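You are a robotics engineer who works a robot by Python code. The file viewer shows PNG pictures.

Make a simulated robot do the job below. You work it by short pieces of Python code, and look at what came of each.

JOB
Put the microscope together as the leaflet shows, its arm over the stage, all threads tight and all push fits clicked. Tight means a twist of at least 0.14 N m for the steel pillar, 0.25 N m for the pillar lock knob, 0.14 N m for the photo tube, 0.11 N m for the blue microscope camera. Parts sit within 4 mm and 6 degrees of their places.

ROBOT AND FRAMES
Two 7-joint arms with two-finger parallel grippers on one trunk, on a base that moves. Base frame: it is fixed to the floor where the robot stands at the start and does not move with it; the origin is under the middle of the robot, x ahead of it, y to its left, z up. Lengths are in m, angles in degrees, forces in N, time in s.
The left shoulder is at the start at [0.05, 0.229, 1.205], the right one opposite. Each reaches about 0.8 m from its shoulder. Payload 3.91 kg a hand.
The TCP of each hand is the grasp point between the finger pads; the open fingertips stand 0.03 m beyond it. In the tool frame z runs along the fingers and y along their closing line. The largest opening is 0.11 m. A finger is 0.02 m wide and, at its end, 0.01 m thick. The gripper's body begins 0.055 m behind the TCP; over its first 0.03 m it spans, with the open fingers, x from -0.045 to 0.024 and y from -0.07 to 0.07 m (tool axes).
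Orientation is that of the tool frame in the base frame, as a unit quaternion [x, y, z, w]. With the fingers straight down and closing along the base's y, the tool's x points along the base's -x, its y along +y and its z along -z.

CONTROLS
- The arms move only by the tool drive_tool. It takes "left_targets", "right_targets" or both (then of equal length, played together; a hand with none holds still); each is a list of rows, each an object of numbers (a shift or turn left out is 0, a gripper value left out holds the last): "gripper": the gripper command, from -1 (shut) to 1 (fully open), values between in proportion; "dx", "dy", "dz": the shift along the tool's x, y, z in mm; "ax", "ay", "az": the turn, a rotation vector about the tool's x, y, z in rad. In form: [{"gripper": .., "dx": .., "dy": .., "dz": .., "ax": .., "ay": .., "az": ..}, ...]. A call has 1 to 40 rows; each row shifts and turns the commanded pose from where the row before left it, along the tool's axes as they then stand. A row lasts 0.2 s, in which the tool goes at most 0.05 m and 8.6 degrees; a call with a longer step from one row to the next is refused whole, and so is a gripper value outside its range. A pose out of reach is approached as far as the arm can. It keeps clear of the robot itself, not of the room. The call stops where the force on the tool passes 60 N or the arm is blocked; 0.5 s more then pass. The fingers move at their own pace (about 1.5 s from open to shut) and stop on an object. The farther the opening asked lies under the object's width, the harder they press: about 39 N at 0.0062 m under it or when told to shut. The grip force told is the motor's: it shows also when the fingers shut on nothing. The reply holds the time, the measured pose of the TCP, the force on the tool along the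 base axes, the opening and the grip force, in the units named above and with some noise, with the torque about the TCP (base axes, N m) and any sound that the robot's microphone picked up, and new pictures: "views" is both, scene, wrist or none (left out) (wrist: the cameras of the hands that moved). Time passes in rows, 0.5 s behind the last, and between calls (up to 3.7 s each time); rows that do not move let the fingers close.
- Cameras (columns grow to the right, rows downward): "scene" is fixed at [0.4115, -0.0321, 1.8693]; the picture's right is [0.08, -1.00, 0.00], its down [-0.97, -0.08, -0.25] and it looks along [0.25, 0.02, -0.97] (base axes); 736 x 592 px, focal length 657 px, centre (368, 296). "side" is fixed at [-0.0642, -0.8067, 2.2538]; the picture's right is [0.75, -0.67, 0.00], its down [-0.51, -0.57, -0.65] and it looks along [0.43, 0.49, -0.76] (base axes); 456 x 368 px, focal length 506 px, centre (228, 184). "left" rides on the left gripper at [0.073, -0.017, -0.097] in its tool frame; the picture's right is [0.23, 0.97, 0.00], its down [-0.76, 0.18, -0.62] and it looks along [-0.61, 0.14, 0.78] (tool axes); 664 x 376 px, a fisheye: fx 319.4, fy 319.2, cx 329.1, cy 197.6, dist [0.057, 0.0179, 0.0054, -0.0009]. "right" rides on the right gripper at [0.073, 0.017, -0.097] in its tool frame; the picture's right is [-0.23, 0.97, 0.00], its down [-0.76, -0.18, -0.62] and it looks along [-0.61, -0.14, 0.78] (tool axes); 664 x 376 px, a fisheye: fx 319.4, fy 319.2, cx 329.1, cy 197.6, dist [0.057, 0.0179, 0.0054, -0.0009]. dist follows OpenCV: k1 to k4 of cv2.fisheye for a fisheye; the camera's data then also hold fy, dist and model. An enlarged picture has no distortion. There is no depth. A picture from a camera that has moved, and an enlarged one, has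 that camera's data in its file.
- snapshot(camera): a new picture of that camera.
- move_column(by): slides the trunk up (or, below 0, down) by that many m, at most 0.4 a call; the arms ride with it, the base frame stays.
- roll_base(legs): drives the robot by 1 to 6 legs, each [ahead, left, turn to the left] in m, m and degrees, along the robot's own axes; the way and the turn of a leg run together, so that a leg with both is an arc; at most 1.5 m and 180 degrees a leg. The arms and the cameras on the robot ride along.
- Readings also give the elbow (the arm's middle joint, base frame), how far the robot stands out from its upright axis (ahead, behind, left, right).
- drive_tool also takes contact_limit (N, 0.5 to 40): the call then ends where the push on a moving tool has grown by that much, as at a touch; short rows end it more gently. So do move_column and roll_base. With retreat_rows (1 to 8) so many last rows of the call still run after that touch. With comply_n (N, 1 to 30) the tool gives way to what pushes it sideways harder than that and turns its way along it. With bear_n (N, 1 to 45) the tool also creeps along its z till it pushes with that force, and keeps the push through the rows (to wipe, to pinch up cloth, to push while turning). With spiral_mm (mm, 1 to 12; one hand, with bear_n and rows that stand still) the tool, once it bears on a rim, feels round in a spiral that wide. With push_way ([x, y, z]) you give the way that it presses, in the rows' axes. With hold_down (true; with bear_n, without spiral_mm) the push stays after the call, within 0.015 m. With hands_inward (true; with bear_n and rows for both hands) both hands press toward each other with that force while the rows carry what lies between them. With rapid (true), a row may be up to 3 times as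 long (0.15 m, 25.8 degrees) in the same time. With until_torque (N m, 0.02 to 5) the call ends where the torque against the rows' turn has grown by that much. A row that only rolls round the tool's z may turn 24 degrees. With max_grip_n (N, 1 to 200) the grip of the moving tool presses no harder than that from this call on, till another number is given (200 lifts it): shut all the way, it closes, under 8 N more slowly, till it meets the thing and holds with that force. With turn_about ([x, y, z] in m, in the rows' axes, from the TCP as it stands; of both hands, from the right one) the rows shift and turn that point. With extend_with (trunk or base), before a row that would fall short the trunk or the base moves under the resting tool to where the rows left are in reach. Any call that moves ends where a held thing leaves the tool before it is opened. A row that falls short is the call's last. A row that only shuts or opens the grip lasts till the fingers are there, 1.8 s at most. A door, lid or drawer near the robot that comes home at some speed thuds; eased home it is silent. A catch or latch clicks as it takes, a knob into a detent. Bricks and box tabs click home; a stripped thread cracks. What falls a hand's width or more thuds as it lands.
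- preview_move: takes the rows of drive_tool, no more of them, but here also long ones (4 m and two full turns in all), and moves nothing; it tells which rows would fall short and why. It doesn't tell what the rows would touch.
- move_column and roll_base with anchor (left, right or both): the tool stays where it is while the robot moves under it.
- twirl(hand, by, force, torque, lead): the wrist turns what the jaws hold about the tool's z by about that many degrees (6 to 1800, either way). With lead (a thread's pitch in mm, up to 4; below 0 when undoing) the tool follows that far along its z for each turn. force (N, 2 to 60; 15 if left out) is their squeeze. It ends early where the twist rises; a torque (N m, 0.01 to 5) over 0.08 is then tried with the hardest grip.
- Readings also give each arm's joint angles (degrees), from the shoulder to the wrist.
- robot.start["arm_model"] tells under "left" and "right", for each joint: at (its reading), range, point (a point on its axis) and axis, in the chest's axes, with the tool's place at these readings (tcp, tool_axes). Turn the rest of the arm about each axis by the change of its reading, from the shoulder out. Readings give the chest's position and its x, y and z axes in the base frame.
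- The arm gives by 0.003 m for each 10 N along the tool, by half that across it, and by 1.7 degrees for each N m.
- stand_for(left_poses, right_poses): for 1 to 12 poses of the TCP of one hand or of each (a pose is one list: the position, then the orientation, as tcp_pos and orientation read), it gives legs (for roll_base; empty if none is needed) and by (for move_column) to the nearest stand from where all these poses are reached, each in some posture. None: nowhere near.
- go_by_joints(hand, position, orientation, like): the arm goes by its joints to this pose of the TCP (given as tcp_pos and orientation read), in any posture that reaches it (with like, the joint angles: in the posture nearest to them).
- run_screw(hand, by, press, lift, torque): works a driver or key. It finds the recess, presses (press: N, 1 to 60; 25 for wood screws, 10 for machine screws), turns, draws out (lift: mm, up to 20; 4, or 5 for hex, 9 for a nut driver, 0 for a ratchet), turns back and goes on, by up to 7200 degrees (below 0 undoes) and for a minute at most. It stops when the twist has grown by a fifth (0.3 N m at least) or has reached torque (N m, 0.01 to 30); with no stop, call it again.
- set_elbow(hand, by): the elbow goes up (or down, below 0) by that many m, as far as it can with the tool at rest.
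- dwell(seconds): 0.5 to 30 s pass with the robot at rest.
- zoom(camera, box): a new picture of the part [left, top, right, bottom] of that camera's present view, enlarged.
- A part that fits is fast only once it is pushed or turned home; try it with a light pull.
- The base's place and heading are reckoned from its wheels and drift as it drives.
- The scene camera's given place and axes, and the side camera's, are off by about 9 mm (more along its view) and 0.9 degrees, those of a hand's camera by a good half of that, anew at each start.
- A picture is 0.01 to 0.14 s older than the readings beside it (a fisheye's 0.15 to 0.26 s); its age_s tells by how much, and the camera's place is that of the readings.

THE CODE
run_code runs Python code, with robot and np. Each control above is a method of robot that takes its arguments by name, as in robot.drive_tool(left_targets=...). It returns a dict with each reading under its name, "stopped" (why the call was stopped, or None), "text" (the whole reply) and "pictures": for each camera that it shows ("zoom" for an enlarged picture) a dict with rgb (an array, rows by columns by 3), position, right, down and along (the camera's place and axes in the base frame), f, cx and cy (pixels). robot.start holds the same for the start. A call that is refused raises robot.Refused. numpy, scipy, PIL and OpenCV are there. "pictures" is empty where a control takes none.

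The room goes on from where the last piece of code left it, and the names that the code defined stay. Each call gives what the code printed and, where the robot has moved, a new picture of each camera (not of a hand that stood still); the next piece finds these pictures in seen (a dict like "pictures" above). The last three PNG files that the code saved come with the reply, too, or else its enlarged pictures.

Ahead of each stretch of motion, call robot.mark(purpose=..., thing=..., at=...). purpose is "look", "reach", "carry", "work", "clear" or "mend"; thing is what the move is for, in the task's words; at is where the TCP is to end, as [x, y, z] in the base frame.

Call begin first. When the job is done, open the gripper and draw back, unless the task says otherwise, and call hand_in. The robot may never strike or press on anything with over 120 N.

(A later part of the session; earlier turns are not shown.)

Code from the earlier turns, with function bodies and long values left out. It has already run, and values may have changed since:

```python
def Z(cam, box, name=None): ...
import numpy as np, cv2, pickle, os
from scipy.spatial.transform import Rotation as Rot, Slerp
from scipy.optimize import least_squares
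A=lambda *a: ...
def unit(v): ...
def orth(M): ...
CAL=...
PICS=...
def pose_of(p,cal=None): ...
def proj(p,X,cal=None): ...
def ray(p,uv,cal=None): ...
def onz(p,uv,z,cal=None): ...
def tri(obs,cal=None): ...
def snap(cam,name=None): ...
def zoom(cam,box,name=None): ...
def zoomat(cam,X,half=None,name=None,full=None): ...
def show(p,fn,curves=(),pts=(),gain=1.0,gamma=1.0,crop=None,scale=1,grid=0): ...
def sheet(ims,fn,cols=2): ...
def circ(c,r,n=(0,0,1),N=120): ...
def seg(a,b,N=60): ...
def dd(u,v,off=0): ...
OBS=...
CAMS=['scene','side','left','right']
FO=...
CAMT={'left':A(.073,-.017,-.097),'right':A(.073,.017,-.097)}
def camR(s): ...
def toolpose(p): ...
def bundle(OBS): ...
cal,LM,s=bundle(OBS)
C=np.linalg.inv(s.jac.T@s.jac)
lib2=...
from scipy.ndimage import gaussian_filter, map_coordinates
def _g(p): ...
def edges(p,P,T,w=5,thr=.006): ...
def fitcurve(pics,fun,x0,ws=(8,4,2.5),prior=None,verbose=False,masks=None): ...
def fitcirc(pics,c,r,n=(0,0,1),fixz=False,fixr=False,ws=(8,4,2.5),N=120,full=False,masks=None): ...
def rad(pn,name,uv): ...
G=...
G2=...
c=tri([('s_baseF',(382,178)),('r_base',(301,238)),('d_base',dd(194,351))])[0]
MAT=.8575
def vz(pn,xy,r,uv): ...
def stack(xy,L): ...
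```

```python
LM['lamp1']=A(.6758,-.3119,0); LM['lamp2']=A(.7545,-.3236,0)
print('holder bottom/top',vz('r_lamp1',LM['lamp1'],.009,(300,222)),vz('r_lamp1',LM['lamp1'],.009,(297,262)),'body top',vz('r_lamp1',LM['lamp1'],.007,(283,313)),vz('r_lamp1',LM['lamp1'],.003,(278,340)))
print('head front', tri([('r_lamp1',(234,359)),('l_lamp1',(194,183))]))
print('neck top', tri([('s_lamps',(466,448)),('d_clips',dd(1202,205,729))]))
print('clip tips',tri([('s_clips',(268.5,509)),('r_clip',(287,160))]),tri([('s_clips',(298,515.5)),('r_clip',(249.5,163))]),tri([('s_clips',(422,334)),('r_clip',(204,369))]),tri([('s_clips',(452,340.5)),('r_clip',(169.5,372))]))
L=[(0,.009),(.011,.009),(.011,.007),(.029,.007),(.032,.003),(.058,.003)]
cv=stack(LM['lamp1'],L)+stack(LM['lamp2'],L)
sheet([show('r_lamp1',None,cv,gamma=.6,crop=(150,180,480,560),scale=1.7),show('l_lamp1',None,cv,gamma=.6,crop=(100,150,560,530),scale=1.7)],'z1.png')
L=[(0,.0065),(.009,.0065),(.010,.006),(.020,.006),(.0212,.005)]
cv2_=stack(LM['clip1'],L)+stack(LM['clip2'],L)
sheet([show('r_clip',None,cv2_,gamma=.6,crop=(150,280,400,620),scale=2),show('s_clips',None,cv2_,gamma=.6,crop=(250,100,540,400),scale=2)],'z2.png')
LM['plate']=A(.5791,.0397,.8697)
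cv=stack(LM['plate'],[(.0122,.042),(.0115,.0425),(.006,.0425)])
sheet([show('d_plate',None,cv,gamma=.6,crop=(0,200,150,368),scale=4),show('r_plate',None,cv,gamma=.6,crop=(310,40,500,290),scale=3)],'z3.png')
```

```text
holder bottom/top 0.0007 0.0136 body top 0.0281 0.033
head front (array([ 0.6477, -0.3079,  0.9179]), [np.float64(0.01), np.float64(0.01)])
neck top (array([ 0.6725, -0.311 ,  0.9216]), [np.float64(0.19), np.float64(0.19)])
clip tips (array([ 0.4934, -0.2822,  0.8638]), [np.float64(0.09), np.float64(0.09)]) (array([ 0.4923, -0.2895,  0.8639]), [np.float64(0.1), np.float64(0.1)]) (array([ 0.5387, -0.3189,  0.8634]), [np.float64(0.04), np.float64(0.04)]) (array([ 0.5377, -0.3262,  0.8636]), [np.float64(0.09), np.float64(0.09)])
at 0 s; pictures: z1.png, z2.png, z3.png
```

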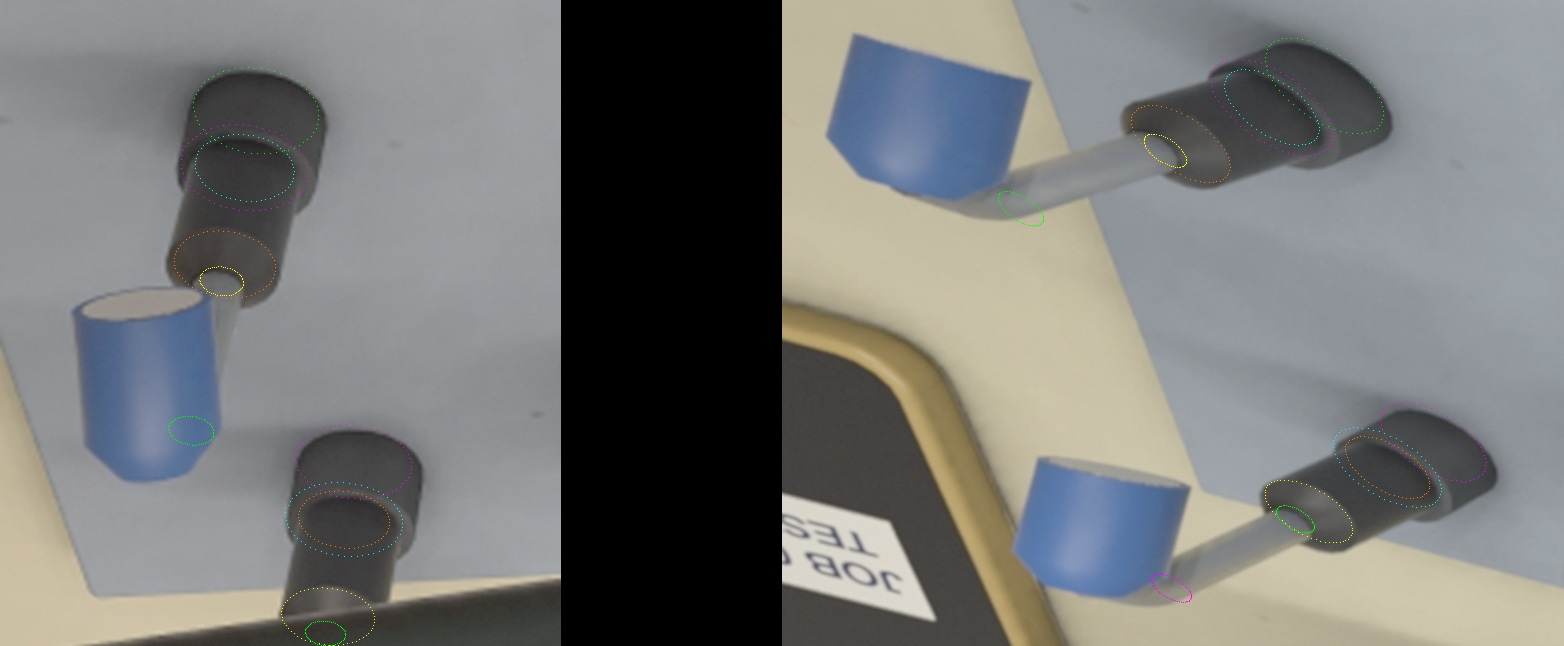

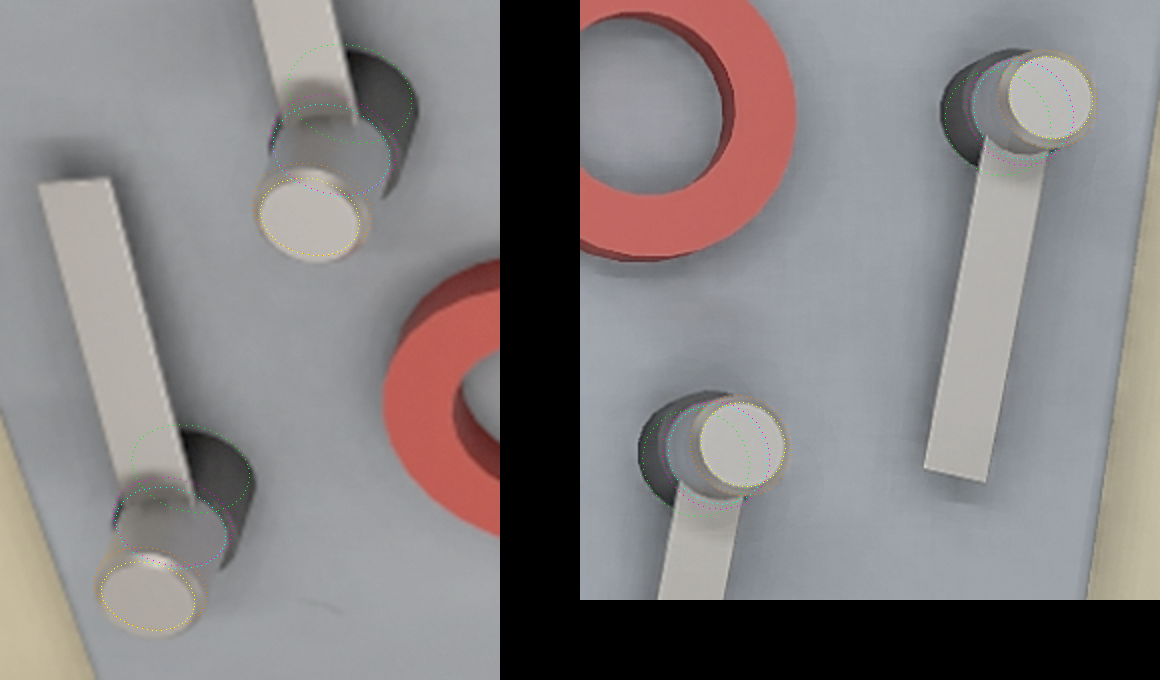

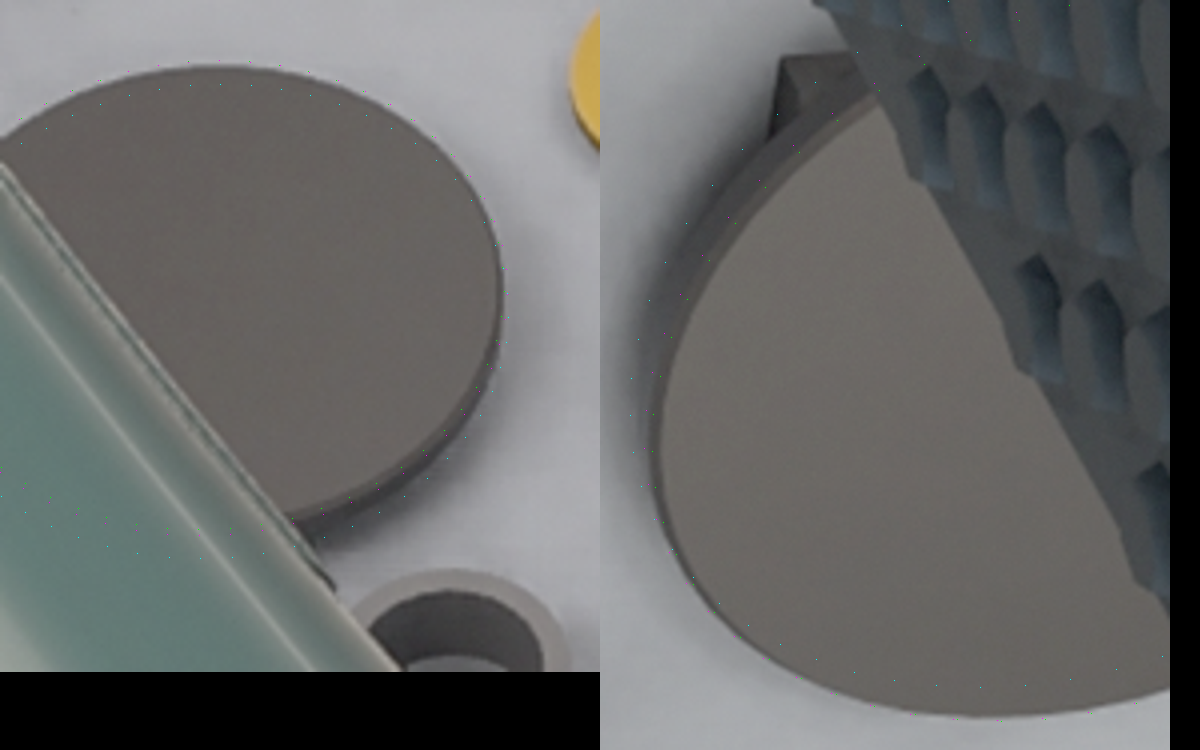

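```python
zoom('scene',[60,270,290,490],'s_lhand'); zoom('side',[80,50,200,170],'d_lhand'); zoom('side',[0,150,260,368],'d_robot')
r0=robot.start
def boxw(t,R,lo,hi):
    import itertools
    C=[A(c) for c in itertools.product(*zip(lo,hi))]; S=[]
    for i in range(8):
        for j in range(i):
            if np.count_nonzero(C[i]-C[j])==1: S.append(seg(t+R@C[i],t+R@C[j],40))
    return np.concatenate(S)
t,R=toolpose(PICS['left0'])
cv=[boxw(t,R,(-.045,-.07,-.085),(.024,.07,-.055)),boxw(t,R,(-.01,-.065,-.055),(.01,-.055,.03)),boxw(t,R,(.06,-.03,-.12),(.09,0,-.09)),circ(t+A(0,0,.19),.05)]
show('s_lhand','z1.png',cv,gamma=.7); show('d_lhand','z2.png',cv,gamma=.7,scale=1.7); show('d_robot','z3.png',gamma=.7,scale=1.7)
```

```text
at 0 s; pictures: z1.png, z2.png, z3.png
```

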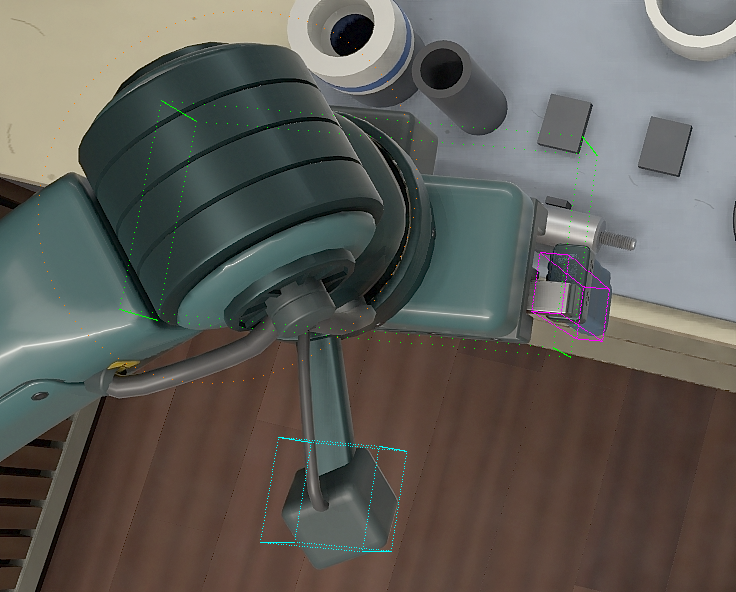

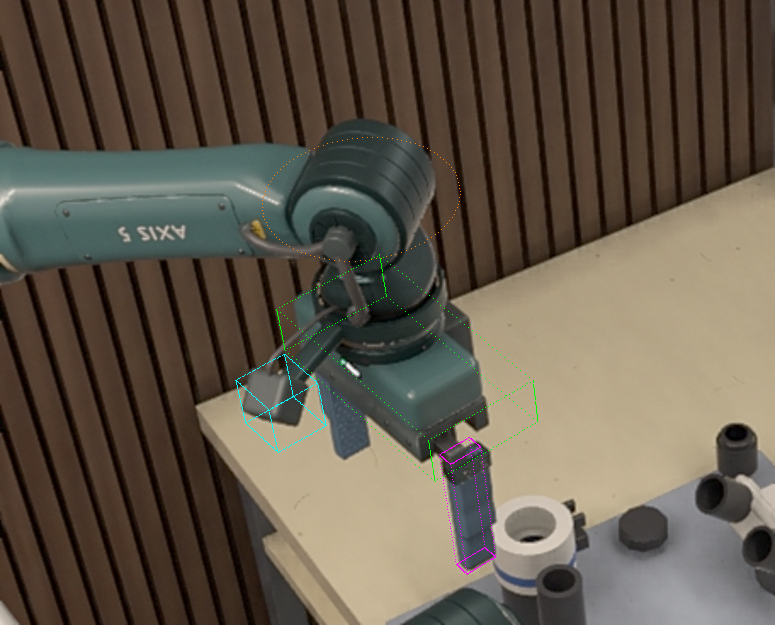

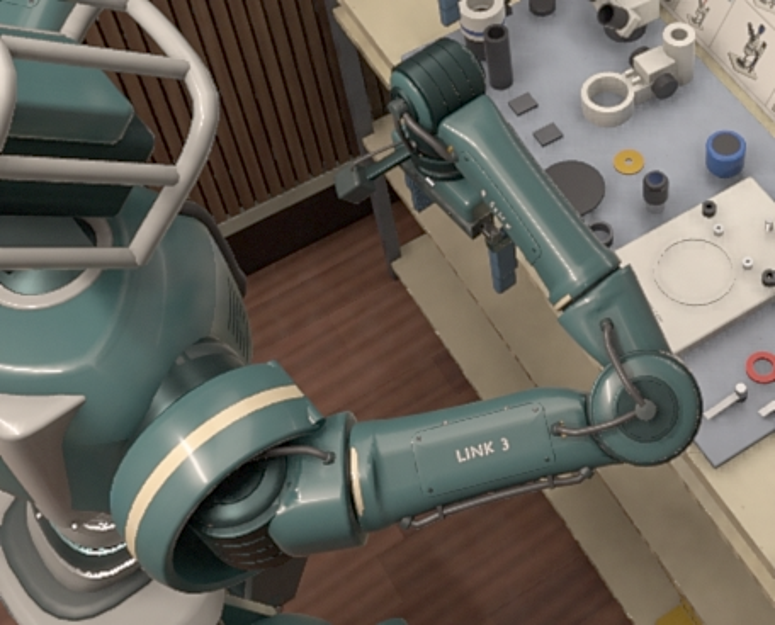

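```python
zoom('scene',[180,420,400,592],'s_floor'); zoom('side',[0,250,150,368],'d_floor')
show('s_floor','z1.png',gamma=.6,grid=100); show('d_floor','z2.png',gamma=.6,scale=1.5,grid=100)
S0=PICS['scene0']
for n,uv in dict(edgeL=(80,337),edgeM=(237,388),edgeR=(735,495)).items(): print(n,onz(S0,uv,MAT-.004))
for n,uv in dict(matBL=(189,163),matBR=(609,252),matFR=(581,450)).items(): print(n,onz(S0,uv,MAT))
print('leaflet foot',onz(S0,(220,161),MAT-.003),onz(S0,(467,212),MAT-.003))
print('leaflet top right',tri([('scene0',(517,31)),('side0',(335,142))]))
print('parcel', tri([('scene0',(630,141)),('side0',(364,222))]))
print('wall', onz(S0,(520,115),MAT),onz(S0,(735,160),MAT))
print(robot.stand_for(left_poses=[[.8365,.295,.92,0,1,0,0]]))
print(robot.stand_for(right_poses=[[.9,-.2,.92,0,1,0,0]]))
print(robot.stand_for(right_poses=[[1.0,-.2,.92,0,1,0,0]]))
```

```text
edgeL [0.5695 0.444  0.8535]
edgeM [0.5122 0.1888 0.8535]
edgeR [ 0.4215 -0.556   0.8535]
matBL [0.8756 0.3197 0.8575]
matBR [ 0.7785 -0.3745  0.8575]
matFR [ 0.4656 -0.3318  0.8575]
leaflet foot [0.885  0.2696 0.8545] [ 0.8288 -0.1458  0.8545]
leaflet top right (array([ 0.988 , -0.1701,  1.1036]), [np.float64(0.96), np.float64(0.96)])
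parcel (array([ 0.9297, -0.3789,  0.937 ]), [np.float64(2.56), np.float64(2.56)])
wall [ 1.011  -0.226   0.8575] [ 0.9574 -0.5826  0.8575]
{'stopped': None, 'text': 'legs: [[0.225, 0.225, 0.0], [0.0, 0.0, -30.0]]\nby: 0.0', 'legs': [[0.225, 0.225, 0.0], [0.0, 0.0, -30.0]], 'by': 0.0, 'pictures': {}}
{'stopped': None, 'text': 'legs: [[0.15, -0.075, 0.0], [0.0, 0.0, 60.0]]\nby: -0.1', 'legs': [[0.15, -0.075, 0.0], [0.0, 0.0, 60.0]], 'by': -0.1, 'pictures': {}}
{'stopped': None, 'text': 'legs: None\nby: None', 'legs': None, 'by': None, 'pictures': {}}
at 0 s; pictures: scene, side, z1.png, z2.png
```

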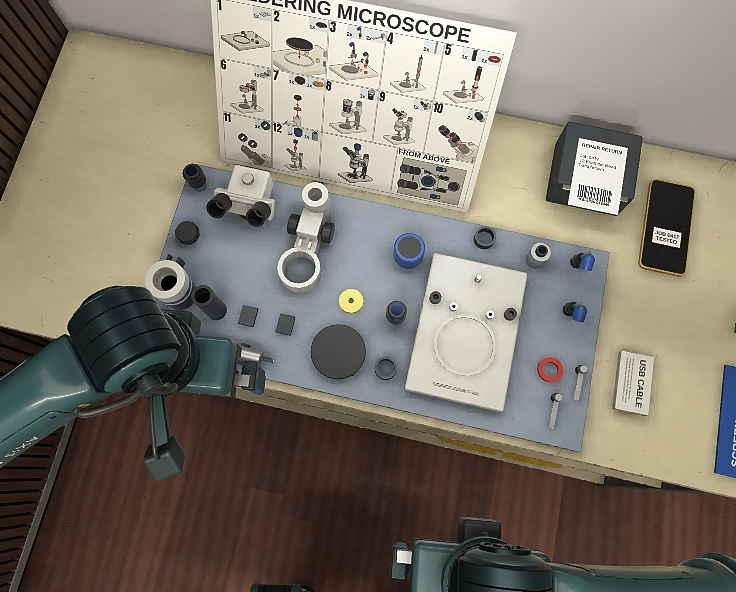

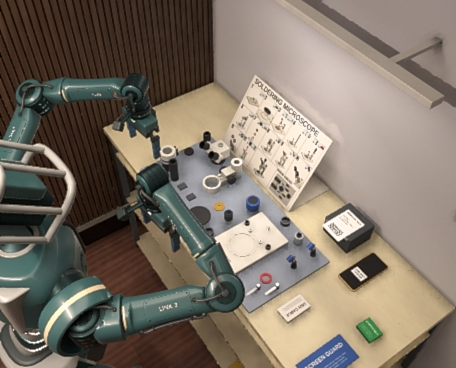

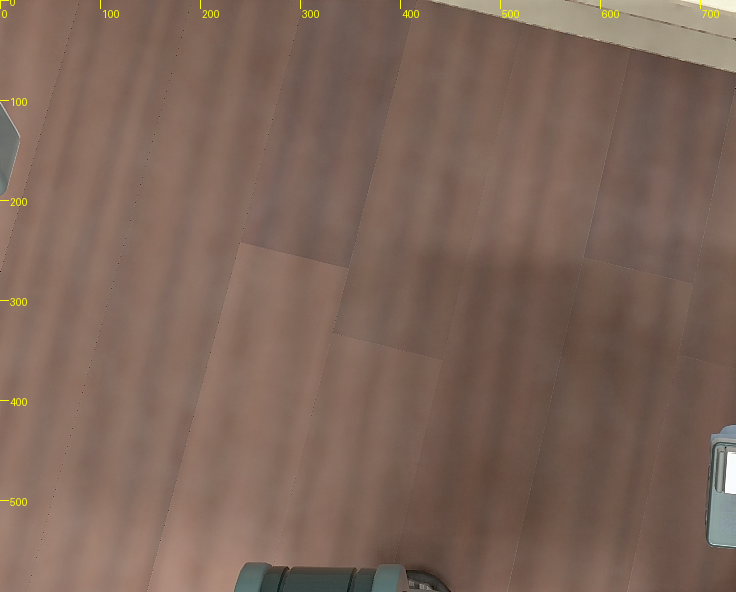

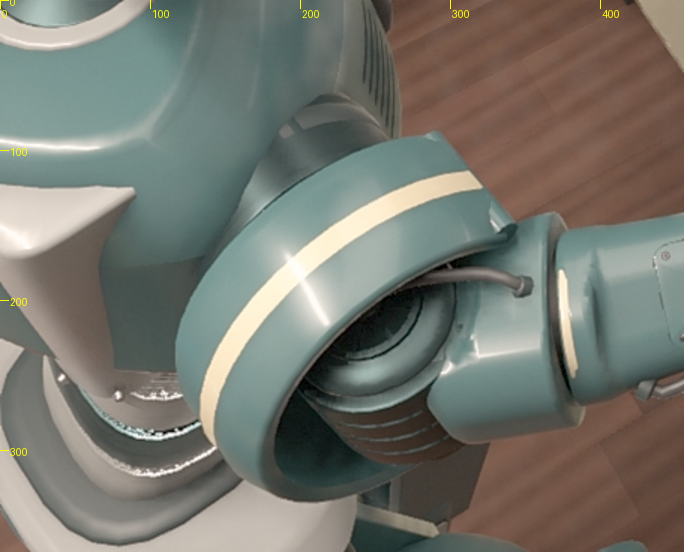

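```python
sheet([show('l_pillar',None,gamma=.7,grid=100),show('r_body',None,gamma=.7,grid=100)],'z1.png')
print('stud tip',tri([('s_lhand',(636,243)),('l_pillar',(57,124))]))
# arm block
print('arm block top corners',tri([('s_arm',(254,272)),('l_arm',(322,397)),('d_head',dd(351,398))]),tri([('s_arm',(353,298)),('l_arm',(208,367)),('d_head',dd(394,440))]))
print('knob face R',tri([('s_arm',(427,287)),('d_head',dd(455,489))]))
print('head top corners',tri([('s_head',(413,93)),('l_head',(256,503)),('d_head',dd(349,98))]),tri([('s_head',(613,132)),('l_head',(90,463)),('d_head',dd(426,178))]))
a=tri([('s_head',(296,349)),('l_head',(360,368)),('d_head',dd(163,146))]); b=tri([('s_head',(533,400)),('l_head',(146,311)),('d_head',dd(250,240))]); print('tube mouths',a,b)
def fitcircn(pics,c,r,az,el,ws=(8,4,2.5)):
    def fun(x):
        n=A(np.cos(x[5])*np.cos(x[4]),np.cos(x[5])*np.sin(x[4]),np.sin(x[5])); P=circ(x[:3],x[3],n); return P,np.roll(P,-1,0)
    x,m,k,E=fitcurve(pics,fun,np.r_[c,r,np.radians(az),np.radians(el)],ws); return x[:3],x[3],np.degrees(x[4:]),m,k
for c in (a[0],b[0]):
    print(fitcircn(['s_head','l_head','d_head'],c,.0147,172,45)); print(fitcircn(['s_head','l_head','d_head'],c,.0118,172,45,ws=(5,3)))
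show('d_lamp','z2.png',gamma=.7,scale=1.6)
```

```text
stud tip (array([0.5601, 0.1381, 0.8245]), [np.float64(5.05), np.float64(5.05)])
arm block top corners (array([0.7564, 0.1193, 0.9006]), [np.float64(1.1), np.float64(1.29), np.float64(1.96)]) (array([0.7485, 0.0874, 0.9071]), [np.float64(0.34), np.float64(0.08), np.float64(0.4)])
knob face R (array([0.7609, 0.0668, 0.8876]), [np.float64(0.62), np.float64(0.62)])
head top corners (array([0.8486, 0.2251, 0.9193]), [np.float64(0.47), np.float64(0.44), np.float64(0.55)]) (array([0.8413, 0.1716, 0.9198]), [np.float64(0.56), np.float64(0.6), np.float64(0.71)])
tube mouths (array([0.7661, 0.2387, 0.9376]), [np.float64(1.77), np.float64(1.55), np.float64(0.84)]) (array([0.7564, 0.1767, 0.9397]), [np.float64(1.3), np.float64(1.14), np.float64(0.63)])
(array([0.7669, 0.24  , 0.9368]), np.float64(0.014901672991856551), array([171.6307,  45.1948]), 0.1775155510328932, 339)
(array([0.7668, 0.2401, 0.9368]), np.float64(0.011718868801544643), array([172.5885,  45.7472]), 0.29536136048571976, 344)
(array([0.7582, 0.1785, 0.9368]), np.float64(0.014879153223875915), array([171.5971,  45.548 ]), 0.1699465519308394, 334)
(array([0.7581, 0.1786, 0.9371]), np.float64(0.011716186900793148), array([172.9201,  45.5339]), 0.28059384997542136, 336)
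at 0 s; pictures: z1.png, z2.png
```

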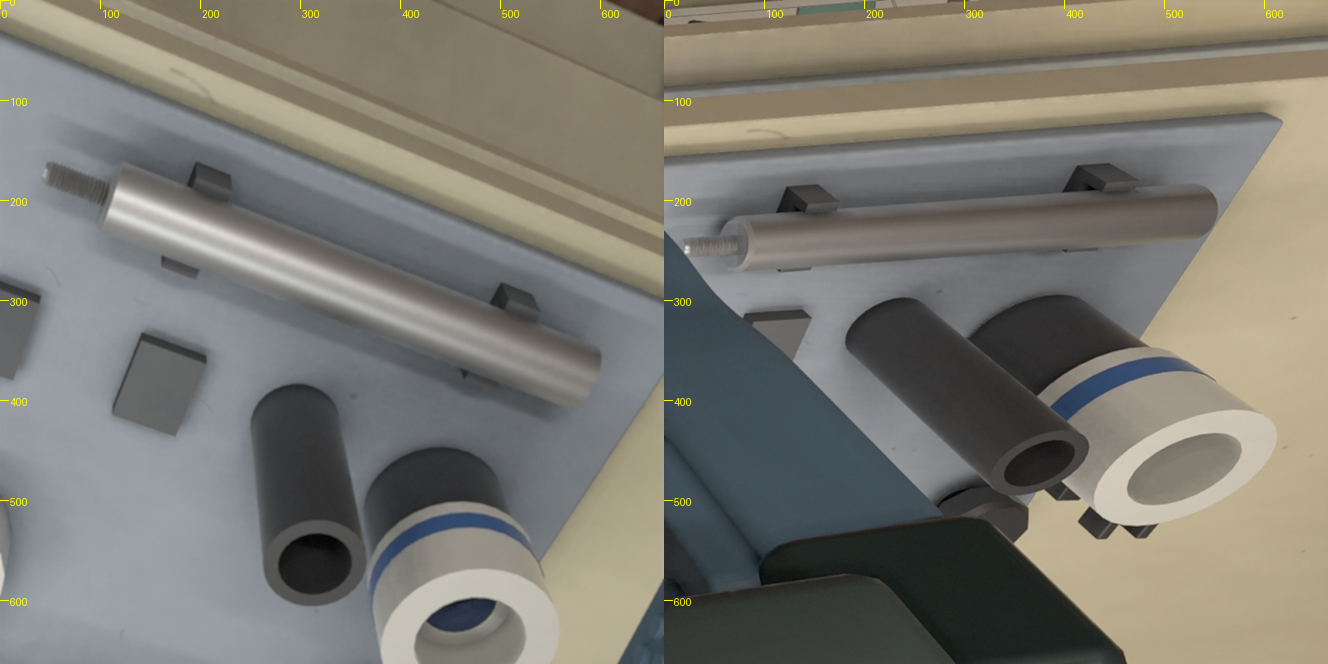

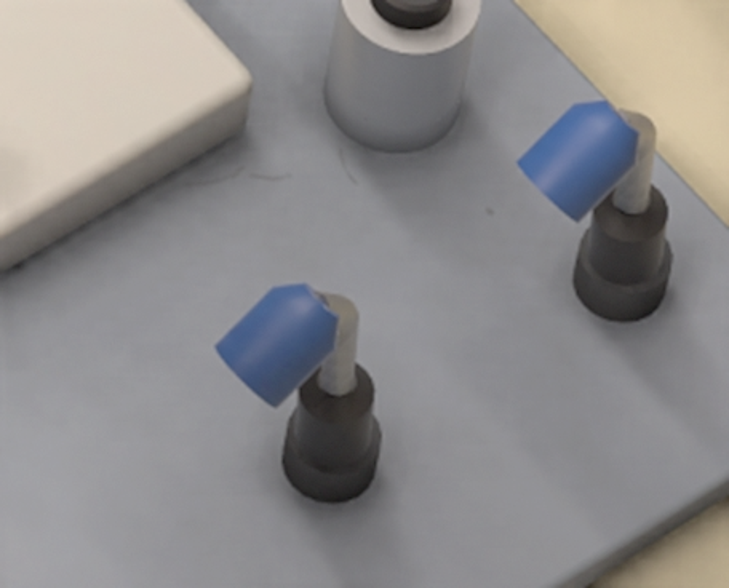

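```python
tip=tri([('s_lhand',(635,243)),('l_pillar',(46,171)),('r_body',(23,247))]); print('tip',tip)
sh=tri([('s_lhand',(600,237)),('l_pillar',(108,191)),('r_body',(72,245))]); print('shoulder',sh)
print('far end',onz(PICS['l_pillar'],(580,376),tip[0][2]),onz(PICS['r_body'],(540,211),tip[0][2]))
lib3=r'''
AM=robot.start['arm_model']
def _rod(a,t):
    K=np.array([[0,-a[2],a[1]],[a[2],0,-a[0]],[-a[1],a[0],0]]); return np.eye(3)+np.sin(t)*K+(1-np.cos(t))*K@K
_M={s:dict(at=np.radians(AM[s]['at']),lo=np.radians(np.array(AM[s]['range'])[:,0]),hi=np.radians(np.array(AM[s]['range'])[:,1]),P=np.array(AM[s]['point']),Ax=np.array([unit(a) for a in AM[s]['axis']]),tcp=A(AM[s]['tcp']),R=orth(np.array(AM[s]['tool_axes']).T)) for s in('left','right')}
def fk(s,q,jac=False):
    m=_M[s]; R=np.eye(3); t=np.zeros(3); P=[];Ax=[]
    for i in range(7):
        P.append(R@m['P'][i]+t); Ax.append(R@m['Ax'][i])
        Ri=_rod(m['Ax'][i],q[i]-m['at'][i]); t=t+R@(m['P'][i]-Ri@m['P'][i]); R=R@Ri
    p=R@m['tcp']+t; Rt=R@m['R']
    if not jac: return p,Rt,np.array(P)
    P=np.array(P);Ax=np.array(Ax); return p,Rt,P,np.r_[np.cross(Ax,p-P).T,Ax.T]
def ik(s,p,R,q0,it=60,null=.15):
    """p,R in the chest's axes"""
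    m=_M[s]; q=np.array(q0,float); mid=(m['lo']+m['hi'])/2; half=(m['hi']-m['lo'])/2
    for k in range(it):
        pp,RR,P,J=fk(s,q,True); e=np.r_[p-pp,.2*Rot.from_matrix(R@RR.T).as_rotvec()]; J=J.copy(); J[3:]*=.2
        w=np.ones(7)
        for _ in range(3):
            Jw=J*w; Jp=Jw.T@np.linalg.inv(Jw@Jw.T+1e-5*np.eye(6)); x=(q-mid)/half
            g=-(x**7)*null*4*(k<it-12); dq=Jp@e+(np.diag(w)-Jp@Jw)@g
            bad=((q+dq>m['hi'])|(q+dq<m['lo']))&(w>0)&((q>=m['hi']-1e-6)|(q<=m['lo']+1e-6))
            if not bad.any(): break
            w[bad]=0
        n=np.abs(dq).max(); q=np.clip(q+dq*min(1,.3/max(n,1e-9)),m['lo'],m['hi'])
        if n<2e-4 and np.linalg.norm(e)<1e-4: break
    pp,RR,P=fk(s,q); err=np.linalg.norm(np.r_[p-pp,.2*Rot.from_matrix(R@RR.T).as_rotvec()])
    return q,err,np.degrees(np.minimum(q-m['lo'],m['hi']-q)).min(),P
YB=-8.0
def Rz(d): return Rot.from_euler('z',d,degrees=True).as_matrix()
U=Rz(YB)[:,0]; V=Rz(YB)[:,1]; ZZ=A(0,0,1)
RT0=Rot.from_quat([0,1,0,0]).as_matrix()
def ori(yaw=0,tilt=0,roll=0):
    """fingers down, turned by yaw from the bench's axes, fingers then swung forward by tilt; roll about the fingers"""
    return Rz(YB+yaw)@Rot.from_euler('y',-tilt,degrees=True).as_matrix()@RT0@Rz(roll)
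def tochest(p,R,st):
    Rb=Rz(st[2]); return Rb.T@(A(p)-A(st[0],st[1],st[3])),Rb.T@R
'''
open('lib3.py','w').write(lib3); exec(lib3)
for s in('left','right'):
    P=_M[s]['P']; print(np.linalg.norm(P[3]-P[1]),np.linalg.norm(P[5]-P[3]))
    for e in (2,10,20,30,144):
        q=_M[s]['at'].copy(); q[3]=np.radians(e); P=fk(s,q)[2]; print(e,np.linalg.norm(P[5]-P[1]))
```

```text
tip (array([0.5553, 0.1346, 0.875 ]), [np.float64(1.16), np.float64(0.48), np.float64(0.97)])
shoulder (array([0.5574, 0.1539, 0.8753]), [np.float64(0.48), np.float64(0.97), np.float64(0.51)])
far end [0.581  0.3211 0.875 ] [0.5818 0.3269 0.875 ]
0.3106524907352265 0.3006020292679342
2 0.6105482363666389
10 0.611110239565594
20 0.6076281565441813
30 0.5995229392779141
144 0.226746219102433
0.31060238247637445 0.3006824570872068
2 0.6105789719966174
10 0.6111403562801327
20 0.6076572643387365
30 0.5995507834343372
144 0.22674383488638844
at 0 s; pictures: none, as the robot has not moved
```

```python
PIL=A(.708,-.165,0); STG=A(.604,-.1504,0); B=.8775
def at(xy,z): return A(xy[0],xy[1],z)
Rhor=Rot.from_rotvec(-U*np.pi/2).as_matrix()
print(Rhor@(-V))
poses={'right':[('plate',A(.579,.04,.895),ori(30)),('plate2',at(STG,.91),ori(30)),('clip1',A(.538,-.293,.9),ori()),('clipL',A(.66,-.13,.92),ori()),('lamp2',A(.755,-.324,.9),ori()),('lampL',A(.6725,-.1,.92),ori()),
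 ('pil',at(PIL,1.04),ori()),('pilhi',at(PIL,1.12),ori()),('red',A(.581,-.284,.885)-.02*U,ori(0,40)),('red2',at(PIL,1.1)-.02*U,ori(0,40)),('red3',at(PIL,.94)-.02*U,ori(0,40)),('cupB',A(.783,-.175,.89),ori()),('washer',A(.662,.028,.89),ori())],
 'left':[('pilA',A(.569,.238,.895),ori(90)),('pilB',A(.569,.238,.895),ori(-90)),('hoA',A(.62,-.08,1.0),Rhor@ori(90)),('hoB',A(.62,-.08,1.0),Rhor@ori(-90)),('sleeve',A(.63,.237,.968),ori(-70)),('sleeve2',at(PIL,1.19),ori(-70)),('sleeve3',at(PIL,1.01),ori(-70)),('arm',A(.805,.094,.92),ori()),('arm2',at(PIL,1.14),ori()),('knob',A(.749,.299,.895),ori()),('body',A(.651,.296,.945),ori()),('body2',at(STG,1.1),ori()),('head',A(.824,.2,.92),ori()),('head2',at(STG,1.11),ori()),('epB',A(.8365,.295,.91),ori())]}
for st in [(.22,-.03,-8,1.205),(.25,-.035,-8,1.205),(.25,-.035,-8,1.26),(.22,-.03,-8,1.15)]:
    print(st)
    for s in poses:
        out=[]
        for n,p,R in poses[s]:
            q,e,mg,P=ik(s,*tochest(p,R,st),_M[s]['at']); out.append(f"{n}:{mg:.0f}"+(f"!{e*1000:.0f}" if e>.001 else ''))
        print('  ',s,' '.join(out))
```

```text
[-0. -0.  1.]
(0.22, -0.03, -8, 1.205)
   right plate:17 plate2:38 clip1:20 clipL:37 lamp2:28 lampL:36 pil:31 pilhi:26 red:0!8 red2:27 red3:22 cupB:31 washer:15
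   left pilA:15 pilB:0!69 hoA:41 hoB:19 sleeve:0!61 sleeve2:0!97 sleeve3:0!117 arm:31 arm2:19 knob:15 body:26 body2:26 head:18 head2:26 epB:2
(0.25, -0.035, -8, 1.205)
   right plate:16 plate2:31 clip1:14 clipL:37 lamp2:34 lampL:37 pil:31 pilhi:27 red:0!14 red2:21 red3:21 cupB:36 washer:16
   left pilA:9 pilB:0!65 hoA:34 hoB:18 sleeve:0!56 sleeve2:0!55 sleeve3:0!62 arm:37 arm2:22 knob:18 body:25 body2:27 head:22 head2:27 epB:7
(0.25, -0.035, -8, 1.26)
   right plate:16 plate2:36 clip1:20 clipL:39 lamp2:32 lampL:37 pil:34 pilhi:30 red:0!26 red2:21 red3:14 cupB:34 washer:15
   left pilA:15 pilB:0!54 hoA:42 hoB:16 sleeve:0!47 sleeve2:0!63 sleeve3:0!66 arm:35 arm2:23 knob:17 body:28 body2:27 head:21 head2:27 epB:5
(0.22, -0.03, -8, 1.15)
   right plate:17 plate2:35 clip1:17 clipL:35 lamp2:29 lampL:35 pil:28 pilhi:22 red:2 red2:29 red3:28 cupB:33 washer:15
   left pilA:11 pilB:0!79 hoA:35 hoB:21 sleeve:0!71 sleeve2:0!50 sleeve3:0!111 arm:32 arm2:16 knob:16 body:25 body2:26 head:18 head2:26 epB:4
at 0 s; pictures: none, as the robot has not moved
```

```python
lib4=r'''
# world = frame of the start; ODO[ep] maps the reported frame after a drive into it
if 'ODO' not in globals(): ODO=[np.zeros(3)]; EPC=[np.zeros(3)]; RD=dict(robot.start); LOG=[]
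def odo(ep,o=None):
    o=(o if o is not None else ODO)[ep]; R=Rz(np.degrees(o[2])); c=EPC[ep]; return R,c+A(o[0],o[1],0)-R@c
def pose_of(p,cal=None):
    cal=cal or CAL; c=cal[p['cam']]
    R=p.get('_R')
    if R is None: R=p['_R']=orth(np.c_[p['right'],p['down'],p['along']])
    t=np.array(p['position'])+R@c[3:6]; R=R@Rot.from_rotvec(c[:3]).as_matrix()
    if p['cam'] in('left','right') and p.get('ep',0):
        Ro,to=odo(p['ep'],cal.get('odo')); t=Ro@t+to; R=Ro@R
    return t,R
def snap(cam,name=None):
    p=dict(robot.snapshot(camera=cam)['pictures'][cam]); p['cam']=cam; p['ep']=len(ODO)-1; p['view']=len(LOG)
    if name: PICS[name]=p
    return p
def zoom(cam,box,name=None):
    p=dict(robot.zoom(camera=cam,box=[float(b) for b in box])['pictures']['zoom']); p['cam']=cam; p['box']=list(box); p['ep']=len(ODO)-1; p['view']=len(LOG)
    if name: PICS[name]=p
    return p
def toolpose(p,cal=None):
    Rc=orth(np.c_[p['right'],p['down'],p['along']]); R=Rc@camR(p['cam']).T; t=p['position']-R@CAMT[p['cam']]
    Ro,to=odo(p.get('ep',0),(cal or CAL).get('odo')); return Ro@t+to,Ro@R
def tcp(h): return toolpose(snap(h))
def rep(p):
    Ro,to=odo(len(ODO)-1); return Ro.T@(A(p)-to)
def read(h):
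    Ro,to=odo(len(ODO)-1); return Ro@A(RD[h+'_tcp_pos'])+to, Ro@Rot.from_quat(RD[h+'_orientation']).as_matrix()
def mark(purpose,thing,p): robot.mark(purpose=purpose,thing=thing,at=[round(float(x),4) for x in rep(p)])
def note(r,hs=('left','right'),full=False):
    global RD
    RD={**RD,**r}; LOG.append({k:v for k,v in r.items() if k!='pictures'})
    if full: print(r['text']); return r
    known=('stopped','text','pictures','time_s','trunk travel','robot x','stands out','chest','left_','right_')
    ex={k:v for k,v in r.items() if not k.startswith(known)}
    for h in hs:
        if h+'_tcp_pos' not in r: continue
        p,R=tcp(h)
        print(f"t={r.get('time_s')} {h} p={p} z={R[:,2]} F={r.get(h+'_contact_force')} T={r.get(h+'_wrist_torque')} open={r.get(h+'_opening')} grip={r.get(h+'_grasp_force')} q={r.get(h+'_joint angles')}")
        ex.update({k:v for k,v in r.items() if k.startswith(h+'_') and k[len(h)+1:] not in('tcp_pos','orientation','contact_force','wrist_torque','opening','grasp_force','joint angles','elbow')})
    if r['stopped'] or ex: print('   STOP:',r['stopped'],ex)
    return r
def gval(w): return float(np.clip(w/.055-1,-1,1))
def rows_of(poses):
    rows=[]
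    for (p0,R0),(p1,R1) in zip(poses[:-1],poses[1:]):
        d=R0.T@(p1-p0)*1000; a=Rot.from_matrix(R0.T@R1).as_rotvec()
        rows.append(dict(dx=float(d[0]),dy=float(d[1]),dz=float(d[2]),ax=float(a[0]),ay=float(a[1]),az=float(a[2])))
    return rows
def path(start,wps,v=.036,w=7.,blend=.04,acc=.012,vend=None,n=None):
    """poses through the waypoints, corners rounded, eased in and out; v in m a row"""
    W=[start]+[(A(p),R) for p,R in wps]
    L=[max(np.linalg.norm(b[0]-a[0]),np.degrees(Rot.from_matrix(a[1].T@b[1]).magnitude())*v/w,1e-6) for a,b in zip(W[:-1],W[1:])]
    S=np.r_[0,np.cumsum(L)]; sl=Slerp(S,Rot.from_matrix([x[1] for x in W])); PP=np.array([x[0] for x in W])
    lin=lambda s:(np.array([np.interp(s,S,PP[:,k]) for k in range(3)]),sl(np.clip(s,0,S[-1])).as_matrix())
    def mix(a,b,t): return a[0]*(1-t)+b[0]*t, a[1]@Rot.from_rotvec(t*Rot.from_matrix(a[1].T@b[1]).as_rotvec()).as_matrix()
    bl=blend if np.ndim(blend) else [blend]*len(W)
    def at_(s):
        for i in range(1,len(W)-1):
            b0=min(bl[i-1],L[i-1]*(.5 if i>1 else .9)); b1=min(bl[i-1],L[i]*(.5 if i<len(W)-2 else .9))
            if S[i]-b0<s<S[i]+b1:
                t=(s-S[i]+b0)/(b0+b1); return mix(mix(lin(S[i]-b0),W[i],t),mix(W[i],lin(S[i]+b1),t),t)
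        return lin(s)
    s=np.linspace(0,S[-1],600); ae=acc if vend is None else vend
    sp=np.minimum(v,np.minimum(np.sqrt(2*acc*s),np.sqrt(2*ae*(S[-1]-s)))); T=np.r_[0,np.cumsum(np.diff(s)/np.maximum((sp[1:]+sp[:-1])/2,1e-9))]
    N=n or max(1,int(np.ceil(T[-1])))
    return [start]+[at_(x) for x in np.interp(np.arange(1,N+1)/N*T[-1],T,s)]
def grips(rows,g):
    """g: opening, or a list of (share of the way, opening)"""
    if g is None: return rows
    for f,w in ([(0,g)] if np.isscalar(g) else g): rows[min(len(rows)-1,int(f*len(rows)))]['gripper']=gval(w)
    return rows
def check(h,P):
    """my own arm model along the poses"""
    cp=A(RD['chest position']); cR=np.array(RD['chest axes']).T; Ro,to=odo(len(ODO)-1); q=np.radians(RD[h+'_joint angles']); mm=99; ee=0; ez=9
    for p,R in P:
        q,e,mg,J=ik(h,cR.T@(rep(p)-cp),cR.T@Ro.T@R,q,it=30); mm=min(mm,mg); ee=max(ee,e); ez=min(ez,J[3][2]+cp[2])
    return f'model: margin {mm:.0f} err {ee*1000:.1f} elbow z>={ez:.2f} q={np.degrees(q).round()}'
def go(h,wps,g=None,dry=False,hold=0,pk={},**kw):
    P=path(tcp(h),wps,**pk); rows=grips(rows_of(P),g)+[{'dx':0.}]*hold
    pv=robot.preview_move(**{h+'_targets':rows[:40]})['text']
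    if dry or 'every row is in reach' not in pv or len(rows)>40:
        print(len(rows),'rows;',pv,check(h,P))
        if not dry: raise RuntimeError('not moved')
        return P
    return note(robot.drive_tool(**{h+'_targets':rows},**kw),(h,))
def go2(wl,wr,gl=None,gr=None,dry=False,pkl={},pkr={},**kw):
    sl,sr=tcp('left'),tcp('right'); n=max(len(path(sl,wl,**pkl)),len(path(sr,wr,**pkr)))-1
    Pl,Pr=path(sl,wl,n=n,**pkl),path(sr,wr,n=n,**pkr); a=dict(left_targets=grips(rows_of(Pl),gl),right_targets=grips(rows_of(Pr),gr))
    pv=robot.preview_move(**a)['text']
    if dry or 'every row is in reach' not in pv:
        print(n,'rows;',pv,'\n',check('left',Pl),'\n',check('right',Pr))
        if not dry: raise RuntimeError('not moved')
        return Pl,Pr
    return note(robot.drive_tool(**a,**kw))
def drive(h,rows,**kw): return note(robot.drive_tool(**{h+'_targets':rows},**kw),(h,))
def grip(h,w,**kw): return drive(h,[{'gripper':gval(w)}],**kw)
def roll(legs,**kw):
    r=robot.roll_base(legs=legs,**kw); x=r['robot x, y, heading']; ODO.append(ODO[-1].copy()); EPC.append(A(x[0],x[1],0)); return note(r,full=True)
'''
open('lib4.py','w').write(lib4); exec(lib4)
for k,p in PICS.items(): p.setdefault('ep',0); p.setdefault('view',0)
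print(tcp('right'))
mark('reach','stage plate',A(.545,-.2,1.187))
r=roll([[.235,-.015,-8]])
for h in('left','right'): print(tcp(h)[0],read(h)[0],np.degrees(Rot.from_matrix(tcp(h)[1].T@read(h)[1]).as_rotvec()))
```

```text
(array([ 0.3317, -0.122 ,  1.1876]), array([[-1.    , -0.0013, -0.0003],
       [-0.0013,  1.    , -0.0006],
       [ 0.0003, -0.0006, -1.    ]]))
time_s: 6.3
left_tcp_pos: [0.7085, 0.0673, 1.2077]
left_orientation: [0.064, 0.998, 0.0, 0.001]
left_contact_force: [-0.3, 0.8, 0.2]
left_wrist_torque: [0.01, 0.04, -0.03]
left_opening: 0.1103
left_grasp_force: 0.0
left_joint angles: [118.2, 32.4, -96.4, 84.3, -67.1, 101.1, -127.1]
left_elbow: [0.5468, 0.3138, 1.333]
right_tcp_pos: [0.5226, -0.191, 1.1875]
right_orientation: [0.064, 0.998, 0.0, 0.0]
right_contact_force: [-0.6, 0.2, 0.6]
right_wrist_torque: [-0.01, 0.01, 0.0]
right_opening: 0.1101
right_grasp_force: 0.1
right_joint angles: [96.4, 34.7, -61.2, 118.5, -68.3, 115.2, -89.9]
right_elbow: [0.4699, -0.4565, 1.2437]
trunk travel left (down, up): [-0.425, 0.078]
robot x, y, heading: [0.214, -0.0211, -7.4]
stands out: [0.53, 0.295, 0.444, 0.46]
chest position: [0.2098, -0.0272, 1.2055]
chest axes: [[0.9919, -0.1269, 0.0], [0.1269, 0.9919, 0.0], [0.0, 0.0, 1.0]]
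stops so far: 1
stopped in leg 1: the robot was blocked (the scanner: something stands in the base's way); the commanded pose is now the measured one
[0.7079 0.067  1.2081] [0.7085 0.0673 1.2077] [ 0.0287 -0.0542  0.065 ]
[ 0.5231 -0.19    1.1885] [ 0.5226 -0.191   1.1875] [0.0474 0.0323 0.0115]
at 6 s; pictures: scene, right, left, side
```

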